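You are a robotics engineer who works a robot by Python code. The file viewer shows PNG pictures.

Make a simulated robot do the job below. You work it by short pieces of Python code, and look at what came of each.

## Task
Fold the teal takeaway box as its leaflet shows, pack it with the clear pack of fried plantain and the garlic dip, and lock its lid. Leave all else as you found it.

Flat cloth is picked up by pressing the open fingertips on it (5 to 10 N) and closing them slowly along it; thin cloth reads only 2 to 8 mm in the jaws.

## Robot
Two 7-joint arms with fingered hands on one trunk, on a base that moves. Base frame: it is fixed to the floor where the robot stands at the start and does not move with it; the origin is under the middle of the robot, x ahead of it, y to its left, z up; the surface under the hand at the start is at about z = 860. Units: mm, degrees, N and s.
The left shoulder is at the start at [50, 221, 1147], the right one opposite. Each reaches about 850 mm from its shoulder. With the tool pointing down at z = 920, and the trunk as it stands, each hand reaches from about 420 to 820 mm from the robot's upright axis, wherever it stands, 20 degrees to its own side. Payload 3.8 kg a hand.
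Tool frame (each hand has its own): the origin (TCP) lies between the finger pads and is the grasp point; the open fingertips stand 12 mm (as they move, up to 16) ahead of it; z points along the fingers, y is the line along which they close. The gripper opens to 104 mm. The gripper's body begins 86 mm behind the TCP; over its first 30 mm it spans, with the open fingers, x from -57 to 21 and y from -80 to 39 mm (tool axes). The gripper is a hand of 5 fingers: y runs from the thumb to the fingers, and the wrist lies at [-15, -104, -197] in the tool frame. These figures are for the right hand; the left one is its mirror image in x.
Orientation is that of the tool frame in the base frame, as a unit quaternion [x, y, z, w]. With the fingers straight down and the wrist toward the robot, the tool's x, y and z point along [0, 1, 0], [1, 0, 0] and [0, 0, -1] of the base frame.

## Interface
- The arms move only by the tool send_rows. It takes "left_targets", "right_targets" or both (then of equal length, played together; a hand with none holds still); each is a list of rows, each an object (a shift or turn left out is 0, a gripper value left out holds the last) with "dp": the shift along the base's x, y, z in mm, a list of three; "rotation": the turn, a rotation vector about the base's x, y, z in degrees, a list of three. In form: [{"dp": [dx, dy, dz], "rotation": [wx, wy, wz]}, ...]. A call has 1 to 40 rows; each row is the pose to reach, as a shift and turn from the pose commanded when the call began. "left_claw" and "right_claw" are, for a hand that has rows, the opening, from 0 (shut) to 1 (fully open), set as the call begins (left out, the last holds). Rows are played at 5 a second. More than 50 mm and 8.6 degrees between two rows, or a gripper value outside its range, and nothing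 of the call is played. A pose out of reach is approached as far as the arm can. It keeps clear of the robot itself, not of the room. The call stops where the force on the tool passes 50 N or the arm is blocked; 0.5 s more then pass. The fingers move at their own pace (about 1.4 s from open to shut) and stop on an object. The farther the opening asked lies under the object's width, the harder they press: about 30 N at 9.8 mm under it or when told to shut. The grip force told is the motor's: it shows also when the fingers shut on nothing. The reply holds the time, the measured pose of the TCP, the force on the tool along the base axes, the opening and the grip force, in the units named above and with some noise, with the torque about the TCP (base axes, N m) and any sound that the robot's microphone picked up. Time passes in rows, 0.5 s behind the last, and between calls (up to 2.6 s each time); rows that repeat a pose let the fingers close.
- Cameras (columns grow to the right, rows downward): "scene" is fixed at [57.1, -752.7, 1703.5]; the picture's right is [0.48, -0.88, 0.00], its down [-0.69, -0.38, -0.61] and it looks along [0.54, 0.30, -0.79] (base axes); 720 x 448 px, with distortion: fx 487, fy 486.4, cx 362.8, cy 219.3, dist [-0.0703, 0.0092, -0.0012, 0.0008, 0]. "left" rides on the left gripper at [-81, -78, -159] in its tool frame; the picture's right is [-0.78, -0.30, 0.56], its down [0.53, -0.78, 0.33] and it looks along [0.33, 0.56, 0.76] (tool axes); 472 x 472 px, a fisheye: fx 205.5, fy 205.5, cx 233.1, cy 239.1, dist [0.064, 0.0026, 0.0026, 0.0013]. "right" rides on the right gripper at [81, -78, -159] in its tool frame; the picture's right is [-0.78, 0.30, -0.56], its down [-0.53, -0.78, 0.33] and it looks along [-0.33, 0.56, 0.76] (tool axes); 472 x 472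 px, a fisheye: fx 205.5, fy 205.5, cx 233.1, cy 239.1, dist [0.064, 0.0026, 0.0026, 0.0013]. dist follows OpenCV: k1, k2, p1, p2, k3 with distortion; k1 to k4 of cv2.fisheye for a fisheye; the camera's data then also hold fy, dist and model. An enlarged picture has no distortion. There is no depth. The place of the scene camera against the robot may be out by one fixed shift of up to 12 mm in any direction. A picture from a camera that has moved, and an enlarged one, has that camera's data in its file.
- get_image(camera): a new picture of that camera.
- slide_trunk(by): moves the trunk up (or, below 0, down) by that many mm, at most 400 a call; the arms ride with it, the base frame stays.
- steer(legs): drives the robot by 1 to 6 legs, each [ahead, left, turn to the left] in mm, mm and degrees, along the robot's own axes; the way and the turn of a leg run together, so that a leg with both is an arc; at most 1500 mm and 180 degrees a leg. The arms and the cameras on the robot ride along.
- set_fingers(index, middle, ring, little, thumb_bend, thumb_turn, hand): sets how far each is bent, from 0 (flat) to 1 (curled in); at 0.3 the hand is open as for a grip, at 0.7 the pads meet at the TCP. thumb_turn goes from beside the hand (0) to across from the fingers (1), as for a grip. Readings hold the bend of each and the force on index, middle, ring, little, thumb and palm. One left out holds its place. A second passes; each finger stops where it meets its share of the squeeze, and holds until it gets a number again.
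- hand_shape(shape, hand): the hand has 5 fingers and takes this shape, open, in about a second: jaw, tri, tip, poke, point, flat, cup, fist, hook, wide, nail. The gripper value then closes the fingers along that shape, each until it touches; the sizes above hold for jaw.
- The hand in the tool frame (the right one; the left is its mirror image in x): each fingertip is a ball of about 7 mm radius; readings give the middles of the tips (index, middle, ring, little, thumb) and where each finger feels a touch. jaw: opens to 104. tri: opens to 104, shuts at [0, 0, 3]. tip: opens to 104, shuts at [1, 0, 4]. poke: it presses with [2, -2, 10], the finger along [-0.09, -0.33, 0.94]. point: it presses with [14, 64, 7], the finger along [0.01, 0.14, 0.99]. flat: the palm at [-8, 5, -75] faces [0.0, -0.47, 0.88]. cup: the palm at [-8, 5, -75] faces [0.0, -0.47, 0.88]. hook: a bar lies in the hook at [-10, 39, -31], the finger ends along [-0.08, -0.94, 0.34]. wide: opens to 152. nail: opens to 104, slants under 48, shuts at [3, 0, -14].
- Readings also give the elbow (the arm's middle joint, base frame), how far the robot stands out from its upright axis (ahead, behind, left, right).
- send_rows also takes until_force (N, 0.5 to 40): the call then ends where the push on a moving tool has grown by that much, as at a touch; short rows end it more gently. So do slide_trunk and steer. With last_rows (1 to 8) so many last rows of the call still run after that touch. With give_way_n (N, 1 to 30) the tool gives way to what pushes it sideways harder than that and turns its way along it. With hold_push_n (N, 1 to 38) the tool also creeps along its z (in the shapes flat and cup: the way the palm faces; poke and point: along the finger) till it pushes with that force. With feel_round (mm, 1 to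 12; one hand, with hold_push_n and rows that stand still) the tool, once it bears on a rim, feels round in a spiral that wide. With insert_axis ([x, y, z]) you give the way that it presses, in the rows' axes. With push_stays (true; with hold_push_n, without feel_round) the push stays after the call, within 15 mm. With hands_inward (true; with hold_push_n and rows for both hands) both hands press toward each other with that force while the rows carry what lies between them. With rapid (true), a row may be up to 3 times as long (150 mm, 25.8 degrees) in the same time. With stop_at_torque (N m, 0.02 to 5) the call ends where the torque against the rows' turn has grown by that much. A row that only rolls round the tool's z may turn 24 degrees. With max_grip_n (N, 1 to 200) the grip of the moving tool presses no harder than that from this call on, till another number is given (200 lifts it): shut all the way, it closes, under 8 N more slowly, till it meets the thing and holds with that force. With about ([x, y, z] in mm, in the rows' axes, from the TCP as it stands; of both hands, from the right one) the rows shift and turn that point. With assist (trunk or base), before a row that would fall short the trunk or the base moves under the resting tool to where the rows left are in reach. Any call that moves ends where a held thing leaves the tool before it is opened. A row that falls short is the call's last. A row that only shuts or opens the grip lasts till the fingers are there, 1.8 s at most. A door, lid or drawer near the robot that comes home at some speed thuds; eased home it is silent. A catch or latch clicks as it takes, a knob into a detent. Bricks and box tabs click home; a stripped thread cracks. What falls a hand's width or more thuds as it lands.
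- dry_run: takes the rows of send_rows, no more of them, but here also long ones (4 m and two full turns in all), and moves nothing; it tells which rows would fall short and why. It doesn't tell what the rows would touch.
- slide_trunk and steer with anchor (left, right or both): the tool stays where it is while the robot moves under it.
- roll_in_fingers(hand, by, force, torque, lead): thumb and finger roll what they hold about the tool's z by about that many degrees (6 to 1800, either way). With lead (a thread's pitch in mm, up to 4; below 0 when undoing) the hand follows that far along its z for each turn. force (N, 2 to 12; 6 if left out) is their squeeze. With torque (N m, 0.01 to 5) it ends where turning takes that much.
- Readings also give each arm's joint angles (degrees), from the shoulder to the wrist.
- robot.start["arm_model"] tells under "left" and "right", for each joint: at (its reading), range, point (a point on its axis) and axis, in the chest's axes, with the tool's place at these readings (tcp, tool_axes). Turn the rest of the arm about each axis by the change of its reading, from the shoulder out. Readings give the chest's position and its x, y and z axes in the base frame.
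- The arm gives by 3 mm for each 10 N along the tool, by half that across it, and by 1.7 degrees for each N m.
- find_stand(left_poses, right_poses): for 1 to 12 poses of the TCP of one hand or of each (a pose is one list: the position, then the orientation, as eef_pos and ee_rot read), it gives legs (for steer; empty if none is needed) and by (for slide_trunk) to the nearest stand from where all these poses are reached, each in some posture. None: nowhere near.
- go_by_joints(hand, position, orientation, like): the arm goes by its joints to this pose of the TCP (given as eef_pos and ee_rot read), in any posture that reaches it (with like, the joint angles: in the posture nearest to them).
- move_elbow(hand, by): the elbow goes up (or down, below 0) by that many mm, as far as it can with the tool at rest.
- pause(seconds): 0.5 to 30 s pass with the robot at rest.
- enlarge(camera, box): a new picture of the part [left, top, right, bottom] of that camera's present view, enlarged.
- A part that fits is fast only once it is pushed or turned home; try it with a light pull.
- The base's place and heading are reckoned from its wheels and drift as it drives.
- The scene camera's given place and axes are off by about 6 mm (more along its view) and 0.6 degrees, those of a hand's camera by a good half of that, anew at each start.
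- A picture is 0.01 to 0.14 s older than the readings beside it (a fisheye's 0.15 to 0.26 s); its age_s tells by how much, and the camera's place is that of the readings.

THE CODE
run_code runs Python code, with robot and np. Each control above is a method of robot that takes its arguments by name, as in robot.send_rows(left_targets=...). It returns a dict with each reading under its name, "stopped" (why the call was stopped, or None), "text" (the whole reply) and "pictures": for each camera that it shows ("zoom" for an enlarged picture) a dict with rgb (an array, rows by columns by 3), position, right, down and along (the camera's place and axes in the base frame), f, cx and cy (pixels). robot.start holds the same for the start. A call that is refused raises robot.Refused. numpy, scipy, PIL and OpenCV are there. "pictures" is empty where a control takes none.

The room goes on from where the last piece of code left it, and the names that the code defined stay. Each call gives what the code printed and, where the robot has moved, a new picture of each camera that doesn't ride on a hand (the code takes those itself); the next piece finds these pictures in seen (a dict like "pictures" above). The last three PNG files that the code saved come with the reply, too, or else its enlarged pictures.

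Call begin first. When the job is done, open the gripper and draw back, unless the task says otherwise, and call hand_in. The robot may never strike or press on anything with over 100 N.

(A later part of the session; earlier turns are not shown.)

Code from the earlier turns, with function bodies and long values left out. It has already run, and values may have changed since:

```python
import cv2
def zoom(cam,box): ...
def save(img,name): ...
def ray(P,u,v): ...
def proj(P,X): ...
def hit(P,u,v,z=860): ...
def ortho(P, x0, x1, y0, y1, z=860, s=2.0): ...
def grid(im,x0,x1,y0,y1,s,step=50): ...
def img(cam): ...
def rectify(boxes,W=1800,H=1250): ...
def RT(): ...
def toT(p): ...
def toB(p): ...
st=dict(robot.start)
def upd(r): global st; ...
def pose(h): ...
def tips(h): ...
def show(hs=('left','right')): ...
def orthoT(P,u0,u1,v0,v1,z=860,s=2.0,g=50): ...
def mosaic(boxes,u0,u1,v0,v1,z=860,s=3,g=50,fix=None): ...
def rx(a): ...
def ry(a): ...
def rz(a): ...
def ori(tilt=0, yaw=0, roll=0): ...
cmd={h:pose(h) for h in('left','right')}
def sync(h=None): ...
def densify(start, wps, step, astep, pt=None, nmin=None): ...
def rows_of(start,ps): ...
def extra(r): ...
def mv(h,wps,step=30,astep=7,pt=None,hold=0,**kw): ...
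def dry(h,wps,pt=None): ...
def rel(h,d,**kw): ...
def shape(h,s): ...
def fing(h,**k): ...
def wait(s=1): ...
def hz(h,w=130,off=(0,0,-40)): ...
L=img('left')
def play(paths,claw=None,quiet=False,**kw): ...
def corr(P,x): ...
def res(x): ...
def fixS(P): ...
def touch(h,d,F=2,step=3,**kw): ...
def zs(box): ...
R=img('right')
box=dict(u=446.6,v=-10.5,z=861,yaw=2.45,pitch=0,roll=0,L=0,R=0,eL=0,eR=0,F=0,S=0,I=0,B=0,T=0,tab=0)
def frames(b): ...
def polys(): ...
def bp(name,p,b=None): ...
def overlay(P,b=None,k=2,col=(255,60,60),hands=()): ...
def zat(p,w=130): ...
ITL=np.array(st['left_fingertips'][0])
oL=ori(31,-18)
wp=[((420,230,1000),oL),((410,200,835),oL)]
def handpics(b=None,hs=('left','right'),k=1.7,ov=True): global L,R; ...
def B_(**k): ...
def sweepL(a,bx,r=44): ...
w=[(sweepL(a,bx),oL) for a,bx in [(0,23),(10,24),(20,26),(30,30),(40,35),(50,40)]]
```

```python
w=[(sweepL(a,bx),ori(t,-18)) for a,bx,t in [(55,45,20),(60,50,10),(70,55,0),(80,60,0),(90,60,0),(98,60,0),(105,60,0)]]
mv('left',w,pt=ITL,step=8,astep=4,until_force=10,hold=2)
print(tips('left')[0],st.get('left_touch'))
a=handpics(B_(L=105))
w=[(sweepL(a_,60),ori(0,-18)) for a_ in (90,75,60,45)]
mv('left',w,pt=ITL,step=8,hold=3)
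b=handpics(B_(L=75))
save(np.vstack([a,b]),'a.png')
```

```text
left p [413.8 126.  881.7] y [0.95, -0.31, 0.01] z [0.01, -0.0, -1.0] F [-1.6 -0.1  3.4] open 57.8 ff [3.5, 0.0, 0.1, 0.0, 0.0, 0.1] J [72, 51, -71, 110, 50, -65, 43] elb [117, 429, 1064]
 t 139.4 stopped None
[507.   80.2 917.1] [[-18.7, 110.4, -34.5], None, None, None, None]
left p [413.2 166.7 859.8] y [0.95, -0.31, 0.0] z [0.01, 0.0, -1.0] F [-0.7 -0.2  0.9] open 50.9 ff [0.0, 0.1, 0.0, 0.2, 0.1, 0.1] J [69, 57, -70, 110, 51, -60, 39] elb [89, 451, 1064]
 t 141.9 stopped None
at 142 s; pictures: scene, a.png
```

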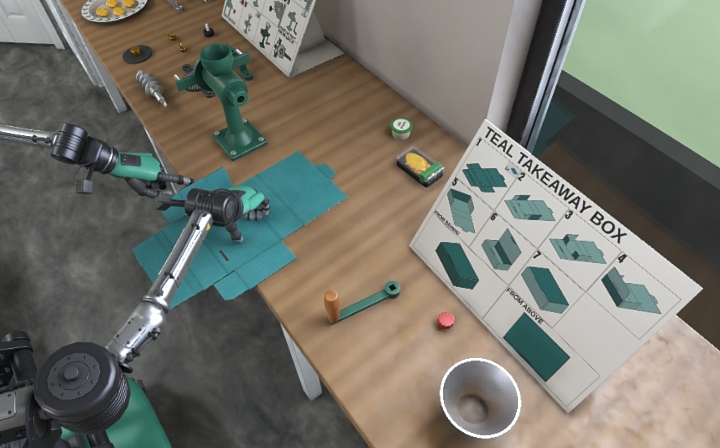

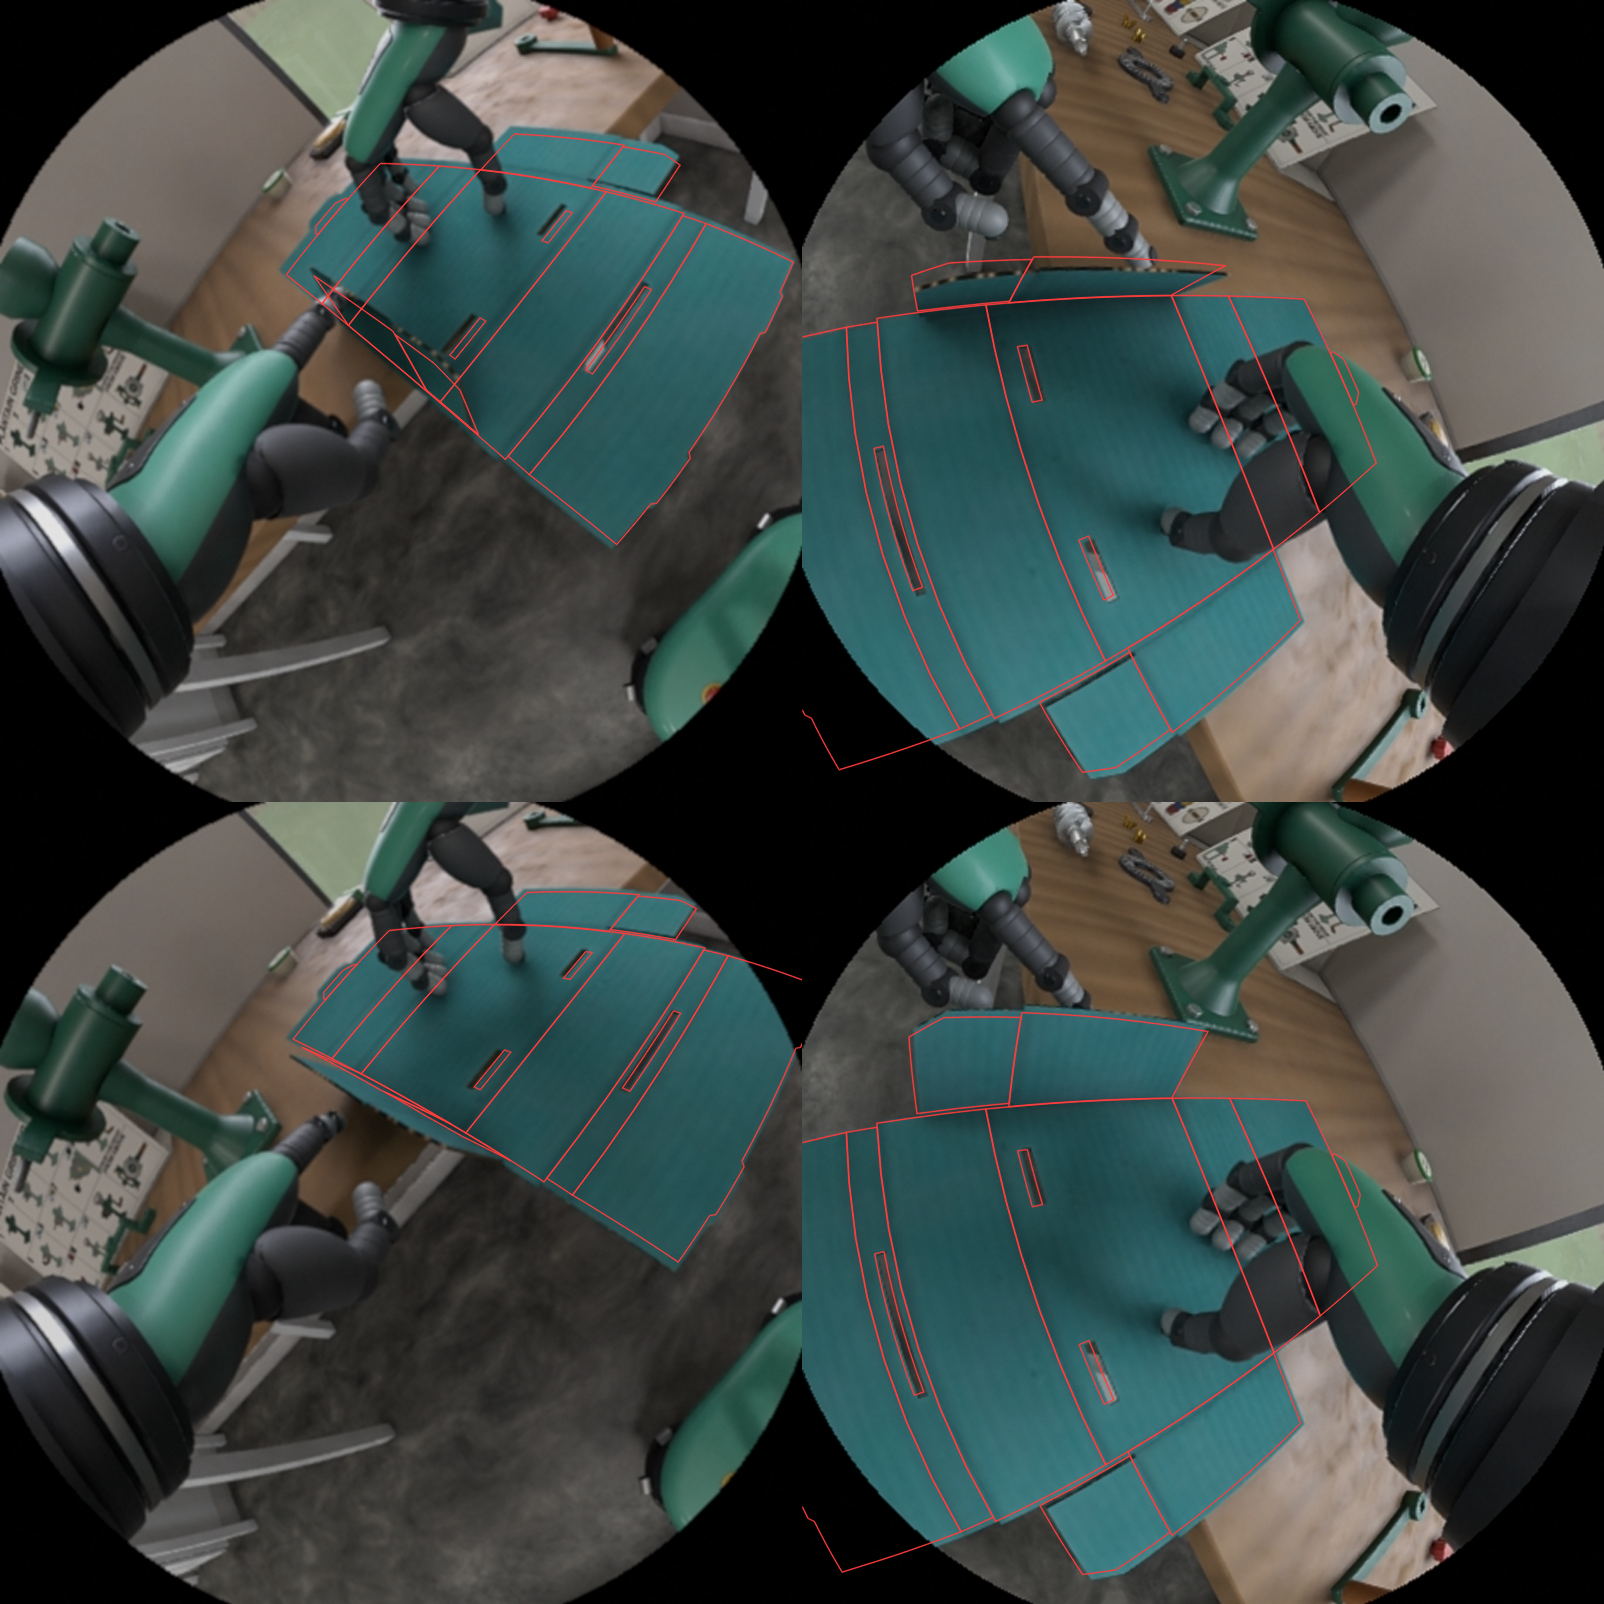

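```python
def scan(Ps,key,vals,names,b=None,plot=False):
    # score of image edges along the panels' outlines
    Gs=[]
    for P in Ps:
        g=cv2.GaussianBlur(P['rgb'].astype(np.float32),(0,0),0.8)
        Gs.append((cv2.Sobel(g,cv2.CV_32F,1,0),cv2.Sobel(g,cv2.CV_32F,0,1)))
    out=[]
    for val in vals:
        bb=dict(b or box);bb[key]=val;f=frames(bb);sc=[]
        for P,(gx,gy) in zip(Ps,Gs):
            tot=[]
            for n,pl in polys():
                if n not in names: continue
                X=np.array([(f[n]@np.array([x,y,-0.7,1.]))[:3] for x,y in pl+[pl[0]]])
                for i in range(len(X)-1):
                    m=max(3,int(np.linalg.norm(X[i+1]-X[i])/2))
                    uv=proj(P,toB(np.linspace(X[i],X[i+1],m))).astype(np.float32)
                    t=np.gradient(uv,axis=0);t/=np.linalg.norm(t,axis=1,keepdims=True)+1e-9
                    a=cv2.remap(gx,uv[None,:,0],uv[None,:,1],cv2.INTER_LINEAR)[0];c=cv2.remap(gy,uv[None,:,0],uv[None,:,1],cv2.INTER_LINEAR)[0]
                    tot.append(np.minimum(np.linalg.norm(-a*t[:,1:2]+c*t[:,0:1],axis=1),150))
            sc.append(np.concatenate(tot).mean())
        out.append(sc)
    out=np.array(out);vals=np.array(vals)
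    print(key,'best per view',vals[out.argmax(0)],'sum',vals[out.sum(1).argmax()])
    return float(vals[out.sum(1).argmax()])
scan([L,R],'L',np.arange(50,100,1.),['L','eL'])
w=[(sweepL(a_,62,40),ori(0,-22)) for a_ in (60,70,80,90,100,110,120,128)]
mv('left',w,pt=ITL,step=6,until_force=10,hold=3)
print(tips('left')[0],sweepL(128,62,40),st.get('left_touch'))
a=handpics(B_(L=128));scan([L,R],'L',np.arange(100,150,1.),['L','eL'])
w=[(sweepL(a_,62,40),ori(0,-22)) for a_ in (115,100,85,70,55)]
mv('left',w,pt=ITL,step=8,hold=3)
b=handpics(B_(L=90));scan([L,R],'L',np.arange(60,120,1.),['L','eL'])
save(np.vstack([a,b]),'a.png')
```

```text
L best per view [67. 70.] sum 67.0
left p [420.7 118.  872.1] y [0.93, -0.38, 0.0] z [0.0, -0.0, -1.0] F [-0.8  1.5  0. ] open 55.7 ff [1.0, 0.0, 0.1, 0.1, 0.1, 0.0] J [72, 50, -72, 108, 52, -62, 38] elb [118, 423, 1058]
 t 146.1 stopped None
[510.   70.1 904.2] [505.2  70.2 897.8] [[-15.0, 103.1, -28.2], None, None, None, None]
L best per view [121. 126.] sum 124.0
left p [417.6 165.1 862.2] y [0.93, -0.38, 0.0] z [0.0, 0.0, -1.0] F [-0.2 -0.8  1.3] open 50.5 ff [0.0, 0.0, 0.0, 0.0, 0.0, 0.0] J [70, 56, -71, 108, 55, -58, 33] elb [90, 446, 1066]
 t 149.1 stopped None
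L best per view [76. 87.] sum 87.0
at 149 s; pictures: scene, a.png
```

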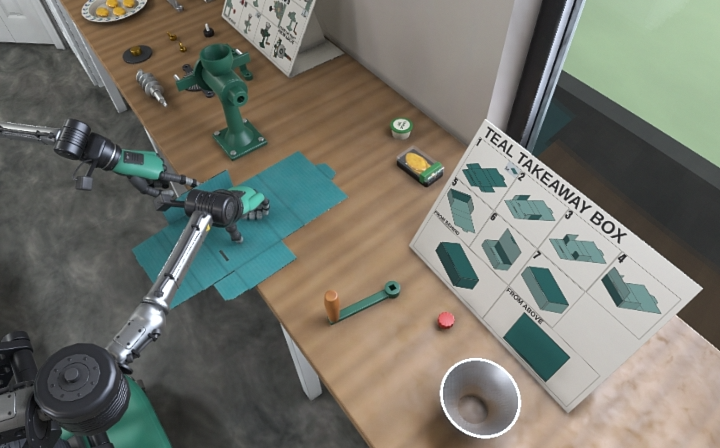

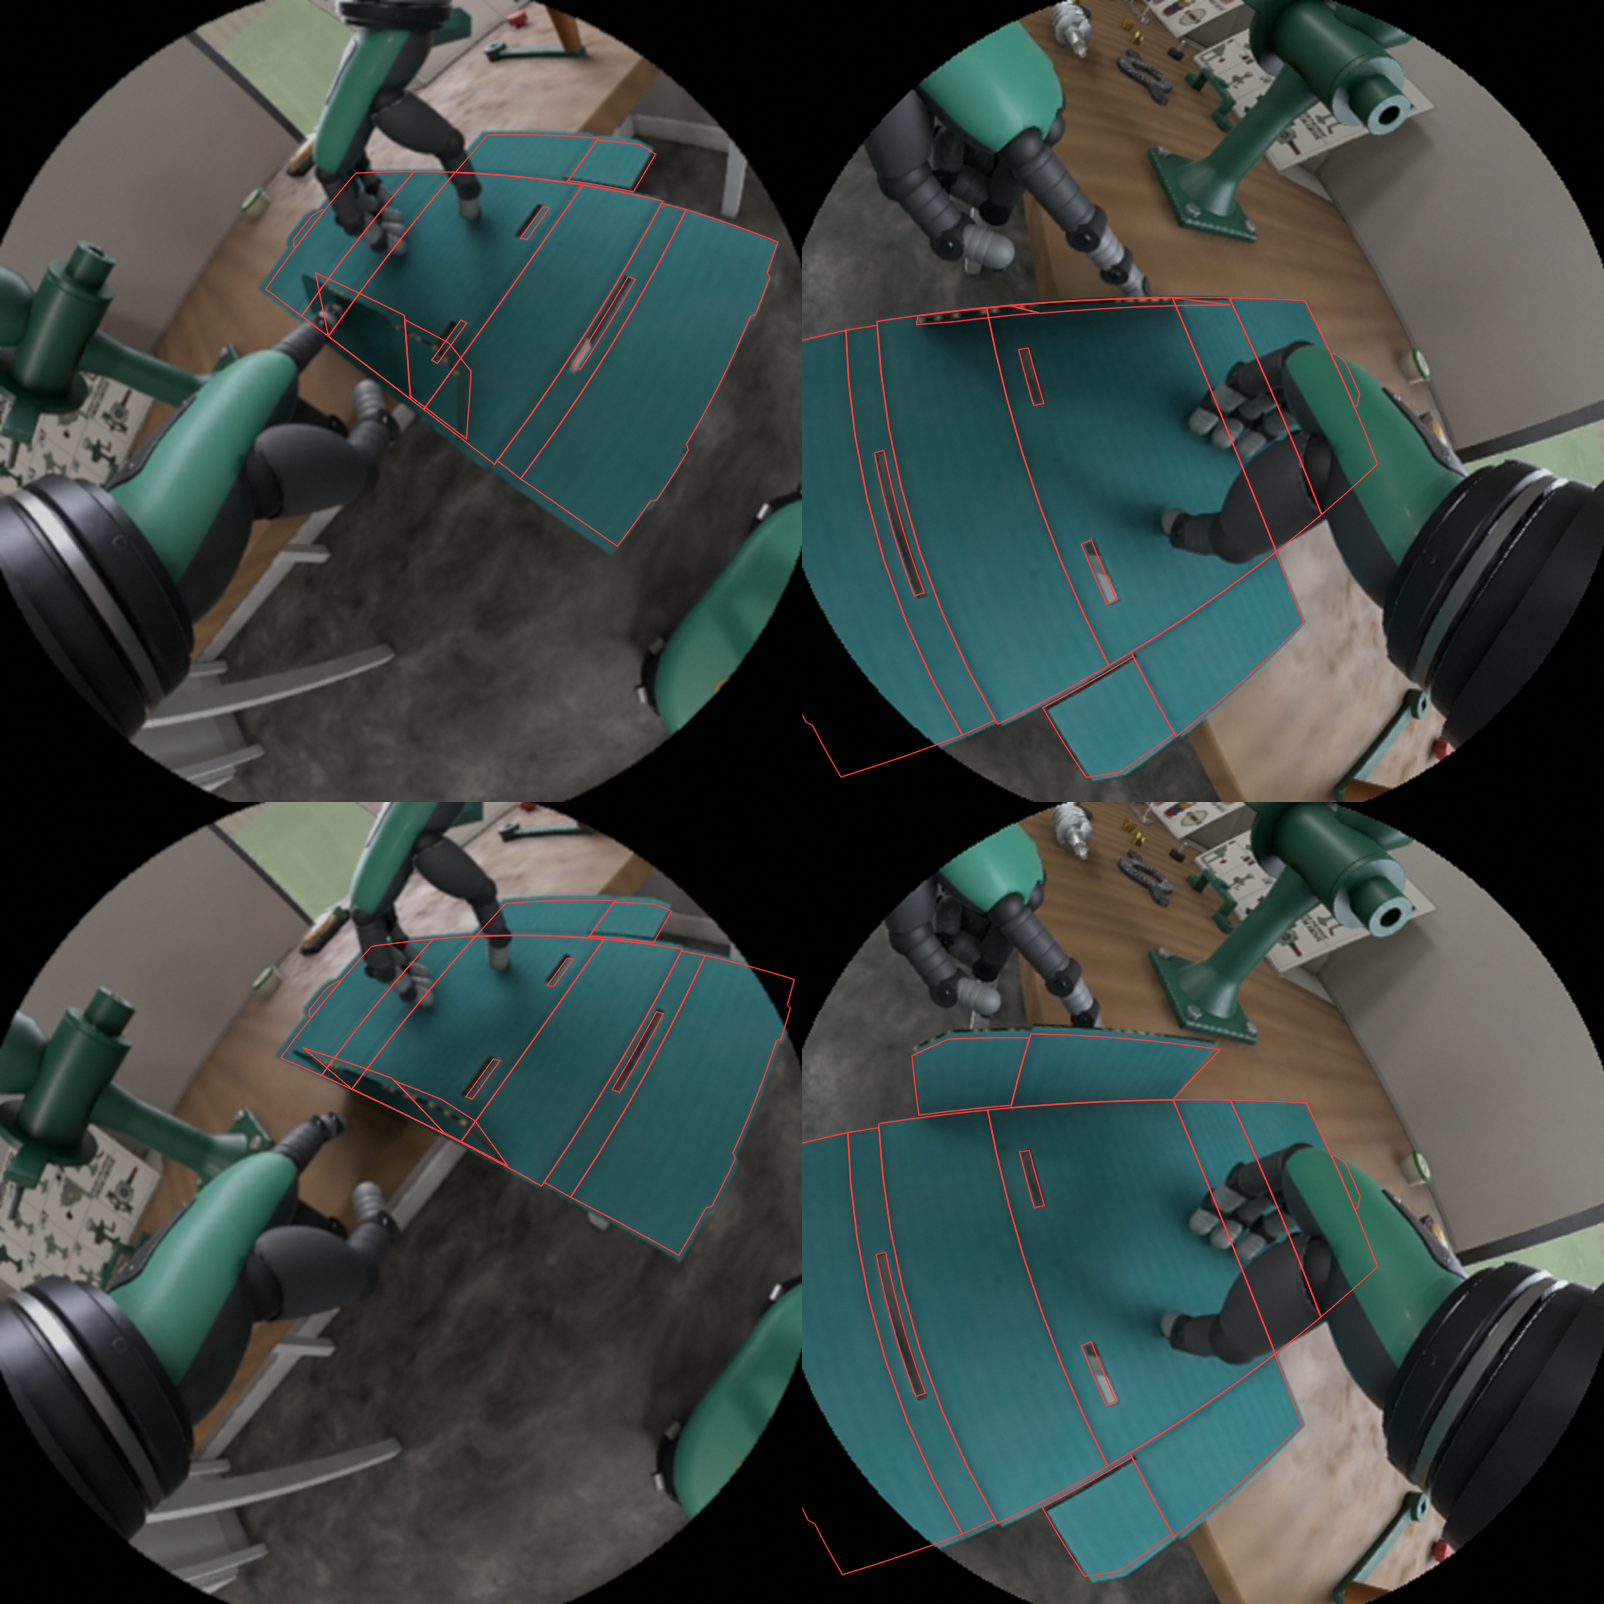

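```python
w=[(sweepL(a_,62,40),ori(0,-22)) for a_ in (70,80,90,100,110,120,126,131,131,131,115,100,85,70,55)]
mv('left',w,pt=ITL,step=8,until_force=10,hold=2)
R=img('right');box['L']=scan([R],'L',np.arange(60,120,1.),['L','eL'])
mv('left',((450,200,1020),ori(0,-30)),pt=ITL)
rel('right',(0,0,30),quiet=True,hold=1);wait(0.5);sync('right')
mv('right',[((500,-120,1000),ori(0,35)),((350,-260,1000),ori(31,18))],hold=1)
shape('right','point');wait(1);fing('right',index=0);
shape('left','jaw');wait(1);sync()
ITR=np.array(st['right_fingertips'][0]);print(ITR)
P=zat(bp('floor',(80,0,0)),260);save(overlay(P),'a.png')
scan([P],'L',np.arange(60,120,1.),['L','eL'])
```

```text
left p [418.1 164.8 862.7] y [0.93, -0.38, 0.0] z [0.0, 0.0, -1.0] F [-1.  -0.3  0.2] open 51.1 ff [0.0, 0.0, 0.0, 0.0, 0.0, 0.0] J [70, 57, -71, 108, 55, -58, 33] elb [93, 446, 1066]
 t 154.8 stopped None
L best per view [90.] sum 90.0
left p [372.6 258.8 995.5] y [0.87, -0.5, 0.0] z [-0.0, -0.0, -1.0] F [-0.5 -0.4  0.4] open 51.1 ff [0.0, 0.0, 0.0, 0.0, 0.0, 0.0] J [77, 76, -59, 115, 85, -65, 8] elb [22, 497, 1124]
 t 156.6 stopped None
  !! off target right [-0.1  0.7 -7.1]
right p [ 351.  -261.3 1001.2] y [0.82, 0.26, 0.52] z [0.49, 0.17, -0.86] F [ 1.3 -0.2  1.1] open 47.7 ff [0.0, 0.0, 0.0, 0.1, 0.1, 0.1] J [85, 101, -84, 139, 39, -25, 53] elb [-102, -515, 1150]
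 t 161.1 stopped None
right point [0.26, 0.97, 0.97, 0.96, 0.97, 0.58] [[14.0, 66.2, -2.6], [-9.9, -8.0, -52.8], [-25.0, -10.3, -59.2], [-37.0, -9.7, -61.2], [19.5, 33.0, -26.9]] []
right [0.0, 1.0, 1.0, 1.0, 0.99, 0.87] [[12.3, 95.3, -24.9], [-9.9, -6.9, -57.8], [-24.9, -10.6, -61.7], [-36.6, -9.9, -66.8], [17.9, 31.3, -25.6]] [0.0, 0.0, 0.0, 0.1, 0.0, 0.0] []
left jaw [0.29, 0.37, 0.37, 0.42, 0.32, 0.97] [[-5.7, 61.3, 2.1], [10.6, 50.2, 4.1], [27.7, 49.1, 2.1], [43.8, 45.5, -13.9], [-0.9, -54.7, 2.8]] []
[ 12.2  96.4 -24.7]
L best per view [91.] sum 91.0
at 167 s; pictures: scene, a.png
```

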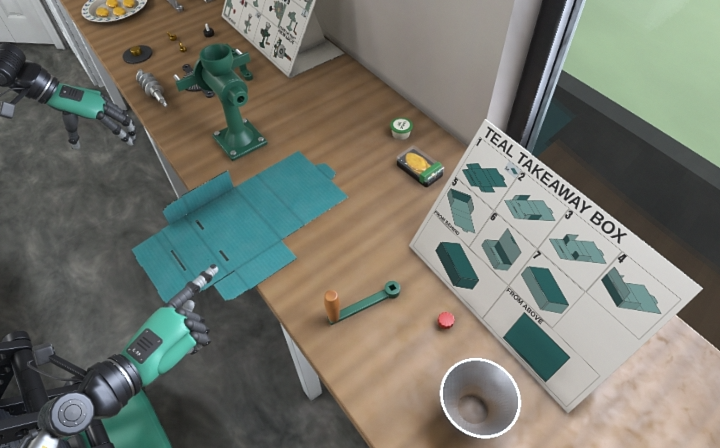

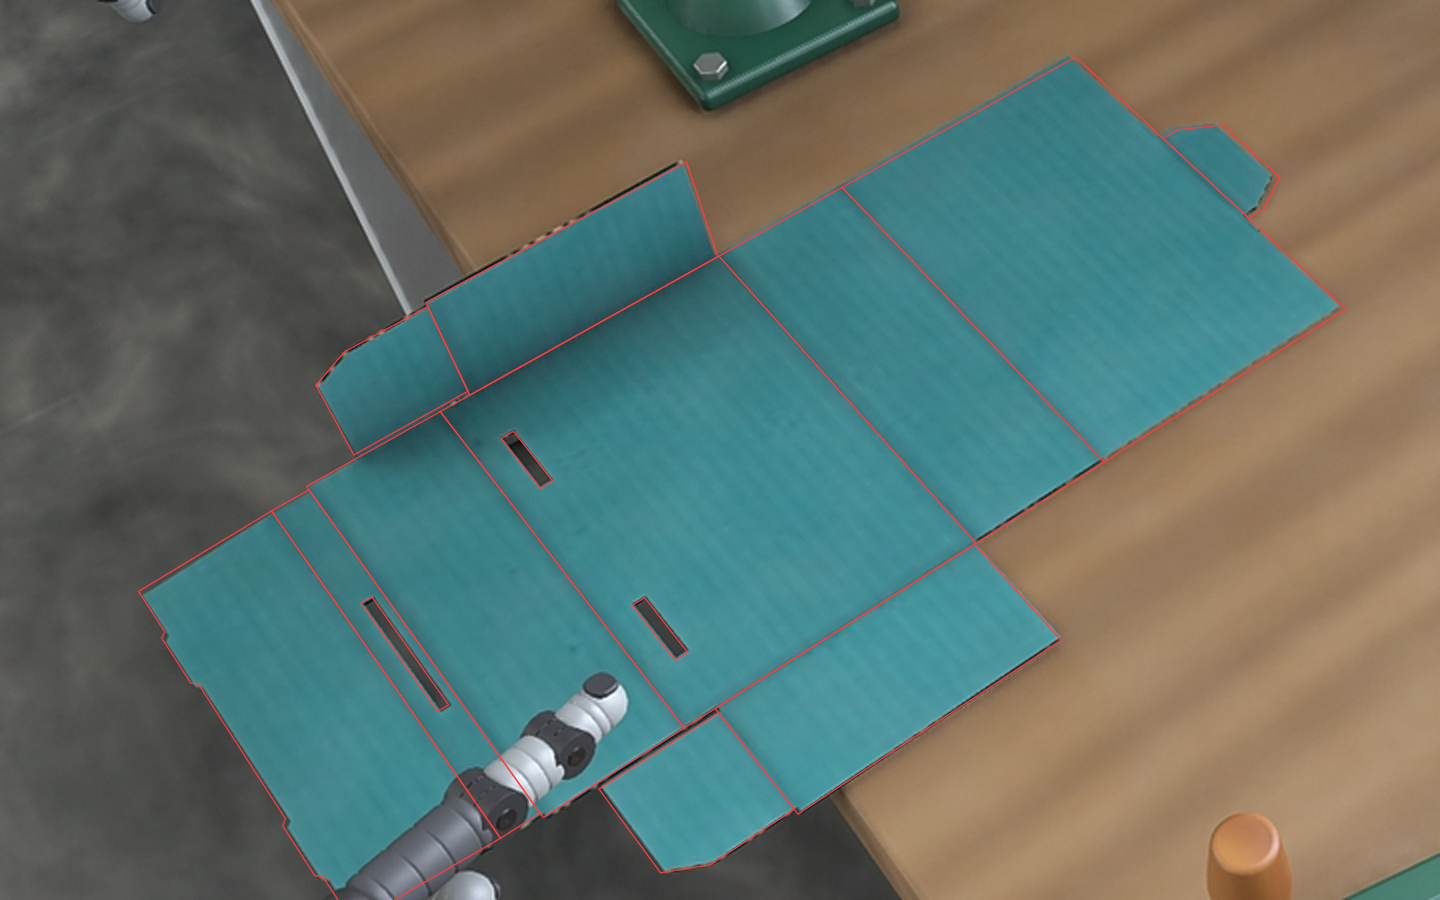

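```python
mv('left',[((470,100,1000),ori(0,-42)),(bp('floor',(78,22,100)),ori(0,-42)),(bp('floor',(78,22,25)),ori(0,-42))],claw=0.45,hold=2)
touch('left',(0,0,-20),F=4,step=2)
r=mv('left',(cmd['left'][0],cmd['left'][1]),hold=7,hold_push_n=10,push_stays=True)
oR=ori(31,20)
def sweepR(a,bx,r=44): return bp('R',(bx,-r,-8.5),B_(R=a))
wp=[((415,-225,1000),oR),((415,-225,835),oR)]
dry('right',wp+[(bp('R',(12,-44,-24)),oR)],pt=ITR)
mv('right',wp,pt=ITR,hold=1)
mv('right',(bp('R',(12,-44,-24)),oR),pt=ITR,step=10,until_force=4,hold=1)
print(tips('right')[0],bp('R',(12,-44,-24)))
save(handpics(),'a.png')
```

```text
left p [522.2  15.9 885.6] y [0.75, -0.67, -0.0] z [0.0, 0.01, -1.0] F [-0.1 -0.3 -0.4] open 47.6 ff [0.1, 0.0, 0.1, 0.0, 0.1, 0.0] J [81, 22, -72, 68, 69, -57, 2] elb [195, 301, 1068]
 t 172.4 stopped None
  >> stopped in row 9 (left hand): the force on the tool changed by as much as was asked; the commanded pose now lies on the row's line, as far along as the tool got
left p [522.7  16.  873.3] y [0.74, -0.67, 0.0] z [0.0, 0.0, -1.0] F [ 0.8 -0.2  0.7] open 48.0 ff [1.2, 0.2, 0.0, 0.0, 0.1, 0.0] J [80, 21, -72, 67, 69, -56, 1] elb [195, 298, 1062]
 t 175.3 stopped None
  tips [[541.2, -8.8, 869.2], [552.4, 4.0, 870.0], [498.8, 37.5, 870.6]] stopped in row 9 (left hand): the force on the tool changed by as much as was asked; the commanded pose now lies on the row's line, as far along as the tool got
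left p [522.1  15.3 873.4] y [0.74, -0.67, -0.0] z [0.01, 0.01, -1.0] F [-0.6  0.8  8.9] open 46.5 ff [0.0, 2.5, 0.1, 0.0, 7.6, 0.0] J [80, 21, -72, 67, 69, -56, 1] elb [198, 299, 1063]
 t 177.0 stopped None
every row is in reach
right fingertips at the last pose, as now bent (base frame): [[360.0, -329.0, 837.0], [254.0, -343.0, 812.0], [248.0, -358.0, 814.0], [244.0, -369.0, 818.0], [305.0, -319.0, 804.0]]
right p [ 354.6 -260.6  764.9] y [0.81, 0.29, 0.52] z [0.48, 0.18, -0.86] F [-0.1 -0.6  0.3] open 50.6 ff [0.1, 0.0, 0.0, 0.0, 0.0, 0.0] J [75, 78, -114, 114, -57, -29, 133] elb [-4, -501, 1099]
 t 180.1 stopped None
right p [ 403.2 -186.5  766.2] y [0.81, 0.29, 0.52] z [0.49, 0.17, -0.86] F [ 0.   0.2 -0.6] open 50.6 ff [0.0, 0.0, 0.0, 0.1, 0.1, 0.1] J [79, 63, -114, 110, -38, -35, 120] elb [64, -472, 1081]
 t 184.2 stopped None
[ 463.7 -152.1  837.2] [ 464.6 -149.9  837. ]
at 184 s; pictures: scene, a.png
```

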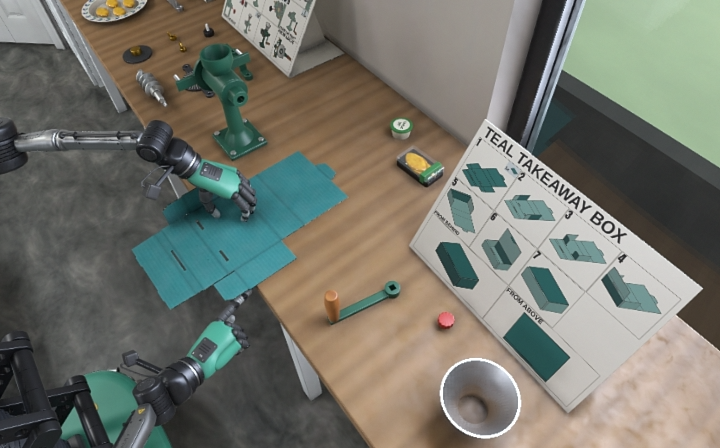

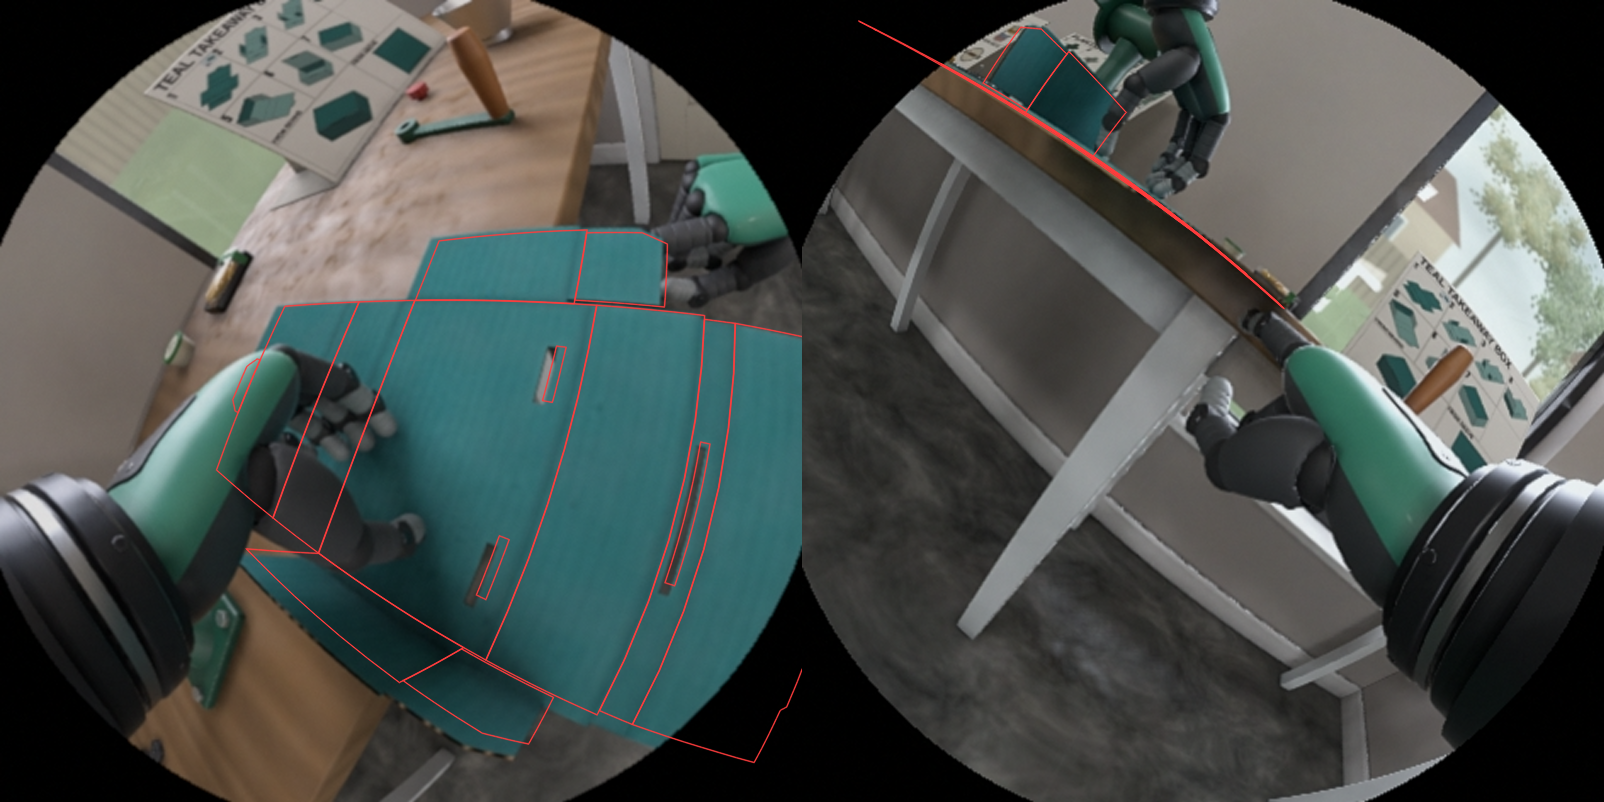

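```python
w=[(sweepR(a,bx),oR) for a,bx in [(0,14),(10,14),(20,16),(30,24),(40,34),(50,42)]]
mv('right',w,pt=ITR,step=5,until_force=8,hold=2)
print(tips('right')[0],st.get('right_touch'))
P=zat(bp('floor',(60,-50,0)),220);save(overlay(P,B_(R=50)),'a.png')
```

```text
right p [ 431.7 -175.2  817.9] y [0.81, 0.29, 0.51] z [0.48, 0.18, -0.86] F [-1.3 -1.2 -1.3] open 54.6 ff [1.0, 0.1, 0.1, 0.0, 0.1, 0.0] J [88, 63, -115, 112, -24, -32, 111] elb [75, -470, 1105]
 t 188.5 stopped None
[ 493.3 -137.7  896.4] [[18.4, 107.8, -29.9], None, None, None, None]
at 189 s; pictures: scene, a.png
```

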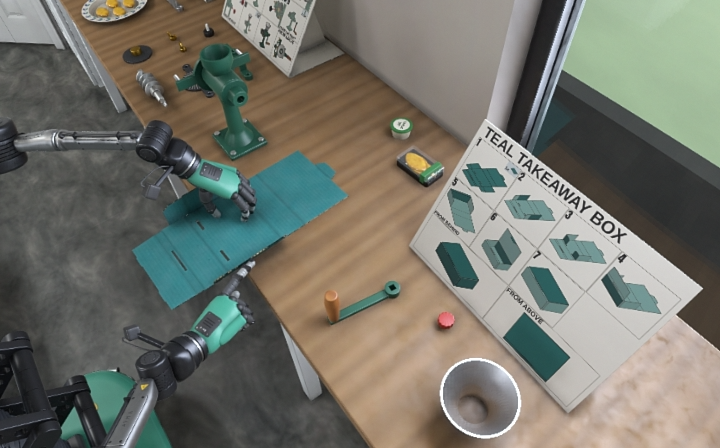

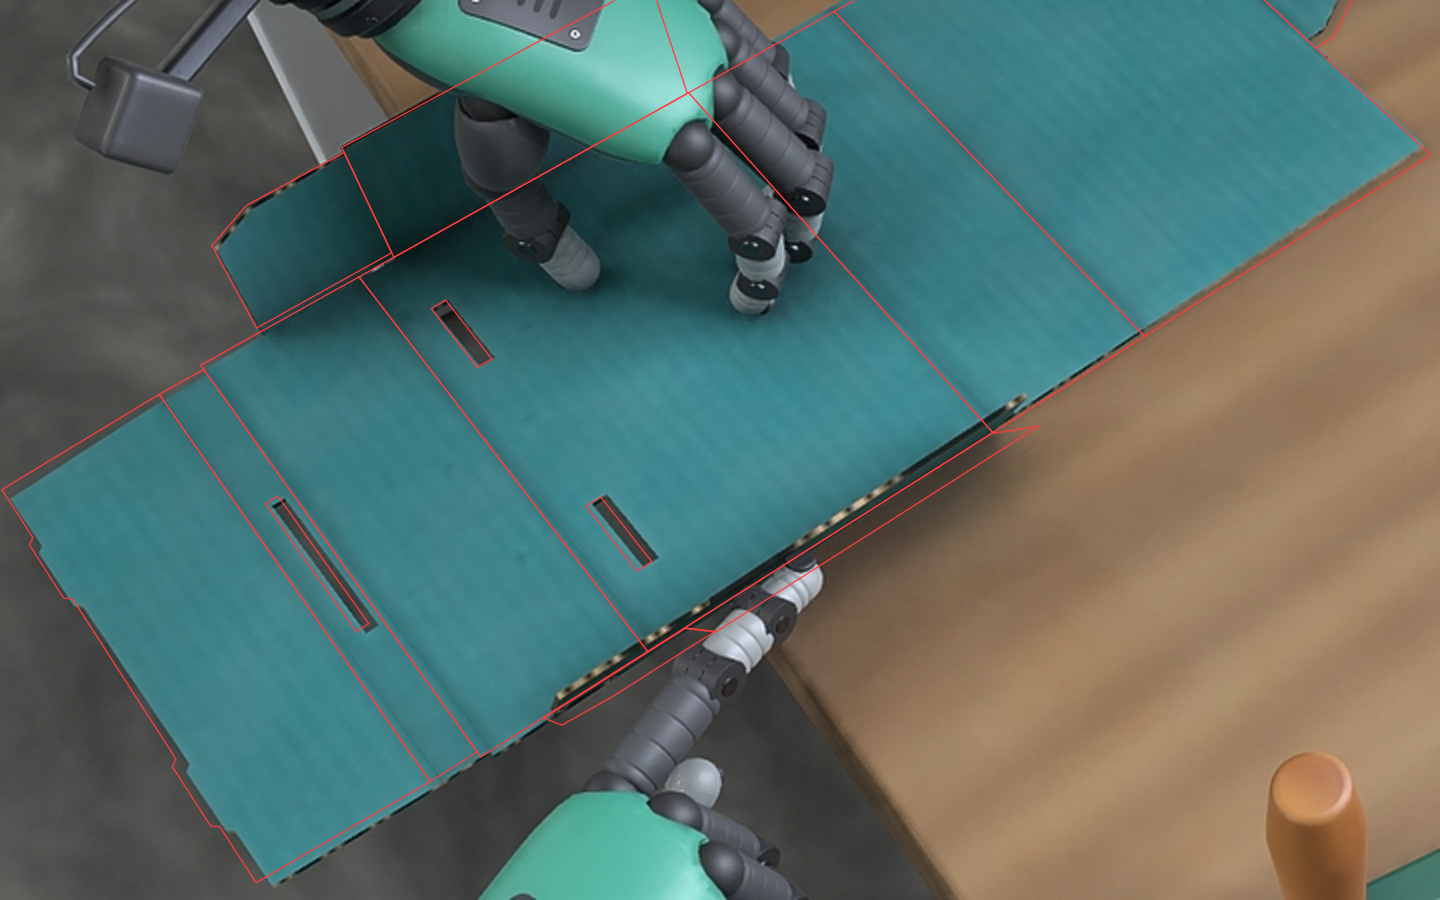

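```python
from scipy.optimize import minimize
def edgepts(b,names,zoff=-0.5):
    f=frames(b);A_=[];Bq=[]
    for n,pl in polys():
        if n not in names: continue
        M=f[n];pl=np.array(pl+[pl[0]],float)
        for i in range(len(pl)-1):
            ln=np.linalg.norm(pl[i+1]-pl[i]);m=max(2,int(ln/2.5));t=(np.arange(m)+.5)/m
            q=pl[i]+t[:,None]*(pl[i+1]-pl[i]);d=(pl[i+1]-pl[i])/max(ln,1e-6)
            q=np.c_[q,np.full(m,zoff)];A_.append(q@M[:3,:3].T+M[:3,3]);Bq.append((q+np.r_[d,0])@M[:3,:3].T+M[:3,3])
    return np.vstack(A_),np.vstack(Bq)
def grads(P,sig):
    g=cv2.GaussianBlur(P['rgb'].astype(np.float32),(0,0),sig)
    return cv2.Sobel(g,cv2.CV_32F,1,0)*sig,cv2.Sobel(g,cv2.CV_32F,0,1)*sig
def escore(P,G,X,Y):
    uv=proj(P,toB(X)).astype(np.float32);t=proj(P,toB(Y))-uv;t/=np.linalg.norm(t,axis=1,keepdims=True)+1e-9
    a=cv2.remap(G[0],uv[None,:,0],uv[None,:,1],cv2.INTER_CUBIC)[0];c=cv2.remap(G[1],uv[None,:,0],uv[None,:,1],cv2.INTER_CUBIC)[0]
    return np.sqrt(np.linalg.norm(-a*t[:,1:2]+c*t[:,0:1],axis=1)+5).mean()
def fit(Ps,keys,names,b=None,sigs=(4,2,1),steps=None):
    b=dict(b or box)
    for sig in sigs:
        Gs=[grads(P,sig if P['f']>500 else max(0.7,sig/2)) for P in Ps]
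        def f(x):
            bb=dict(b);bb.update(zip(keys,x));X,Y=edgepts(bb,names)
            return -sum(escore(P,G,X,Y) for P,G in zip(Ps,Gs))
        x0=np.array([b[k] for k in keys],float)
        d=np.array([0.15*sig if k in('yaw','pitch','roll') else (0.5*sig if k in('u','v','z') else 1.0*sig) for k in keys])
        s=minimize(f,x0,method='Nelder-Mead',options=dict(initial_simplex=np.vstack([x0,x0+np.diag(d)]),xatol=0.03,fatol=1e-3,maxfev=400))
        b.update(zip(keys,map(float,s.x)))
    print({k:round(b[k],1) for k in keys},round(-s.fun,2))
    return b
box=fit([P],['u','v','yaw'],['floor','B','T','F','S','I'])
def inframe(name,p,b=None): return (np.linalg.inv(frames(b or box)[name])@np.r_[p,1])[:3]
print(inframe('R',tips('right')[0],B_(R=58)))
w=[(sweepR(a,42,44),oR) for a in (58,66,74,80)]
mv('right',w,pt=ITR,step=6,until_force=8,hold=2)
w=[(sweepR(a,42,42),oR) for a in (65,50,35)]+[(sweepR(30,55,42)+[0,-3,0],ori(0,24))]
mv('right',w,pt=ITR,step=8,astep=5,hold=2)
print(tips('right')[0],st.get('right_touch'))
P=zat(bp('floor',(60,-50,0)),220);box['R']=scan([P],'R',np.arange(20,70,1.),['R','eR']);save(overlay(P),'a.png')
```

```text
{'u': 447.5, 'v': -11.3, 'yaw': 3.6} 7.45
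[ 37.7 -47.5  -9.3]
right p [ 434.8 -157.2  831. ] y [0.81, 0.29, 0.51] z [0.48, 0.17, -0.86] F [ 0.4 -1.8 -0.1] open 47.8 ff [1.4, 0.0, 0.1, 0.0, 0.1, 0.0] J [90, 61, -115, 113, -18, -35, 107] elb [85, -463, 1107]
 t 193.0 stopped None
right p [ 427.7 -199.9  850.7] y [0.91, 0.41, 0.0] z [0.0, 0.0, -1.0] F [ 0.3 -0.7  0. ] open 50.9 ff [0.1, 0.1, 0.0, 0.0, 0.0, 0.1] J [122, 51, -136, 104, 72, -28, 41] elb [114, -436, 1204]
 t 196.3 stopped None
[ 510.8 -150.4  875.4] [[23.9, 101.1, -21.8], None, None, None, None]
R best per view [52.] sum 52.0
at 196 s; pictures: scene, a.png
```

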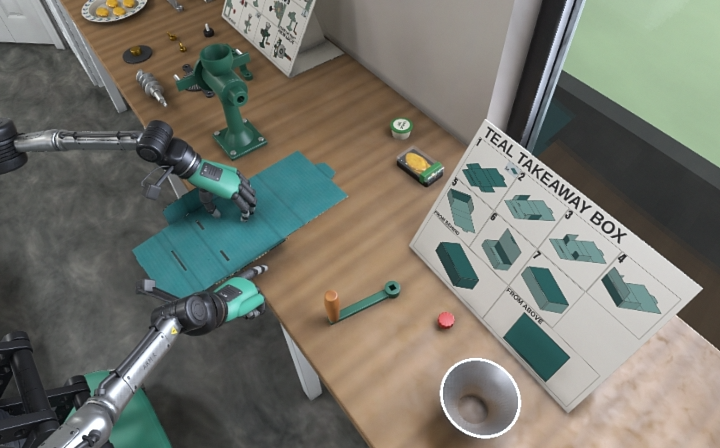

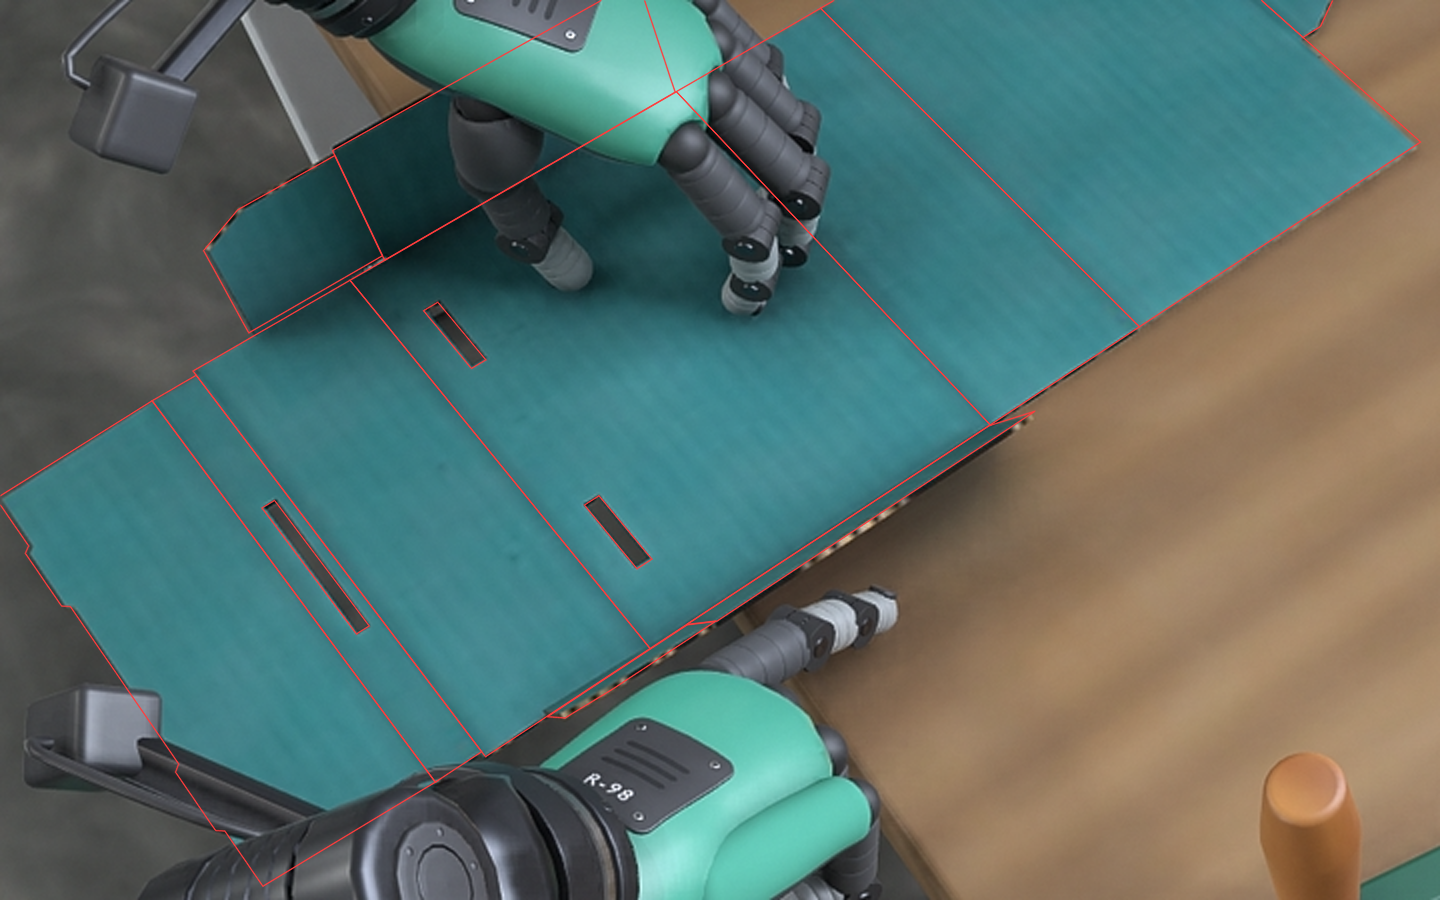

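```python
oR=ori(0,25)
w=[(sweepR(a_,58,41),oR) for a_ in (40,50,60,70,80,90,100,110,120,126)]
mv('right',w,pt=ITR,step=7,until_force=10,hold=3)
print(tips('right')[0],sweepR(126,58,41),st.get('right_touch'))
P=zat(bp('floor',(60,-50,0)),220);a=scan([P],'R',np.arange(100,150,1.),['R','eR']);im1=overlay(P,B_(R=a),1.3)
w=[(sweepR(a_,58,41),oR) for a_ in (115,100,85,70,55)]
mv('right',w,pt=ITR,step=8,hold=3)
P=zat(bp('floor',(60,-50,0)),220);box=fit([P],['u','v','yaw'],['floor','B','T','F','S','I']);box['R']=scan([P],'R',np.arange(60,120,1.),['R','eR'])
save(np.hstack([im1,overlay(P,None,1.3)]),'a.png')
```

```text
right p [ 427.5 -139.5  874.8] y [0.91, 0.42, 0.0] z [0.0, 0.0, -1.0] F [ 1.  -1.7  0.4] open 49.7 ff [1.6, 0.0, 0.1, 0.0, 0.0, 0.1] J [115, 48, -121, 106, 69, -38, 45] elb [130, -422, 1186]
 t 201.4 stopped None
[508.6 -89.2 898.5] [510.3 -86.3 899.2] [[15.8, 96.4, -19.6], None, None, None, None]
R best per view [122.] sum 122.0
right p [ 431.1 -187.   865.2] y [0.91, 0.42, -0.0] z [-0.0, 0.0, -1.0] F [ 0.8 -0.4 -0.3] open 50.5 ff [0.1, 0.1, 0.0, 0.0, 0.0, 0.0] J [114, 54, -123, 104, 72, -36, 36] elb [113, -442, 1180]
 t 204.2 stopped None
{'u': 444.9, 'v': -11.4, 'yaw': 3.9} 6.53
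R best per view [82.] sum 82.0
at 204 s; pictures: scene, a.png
```

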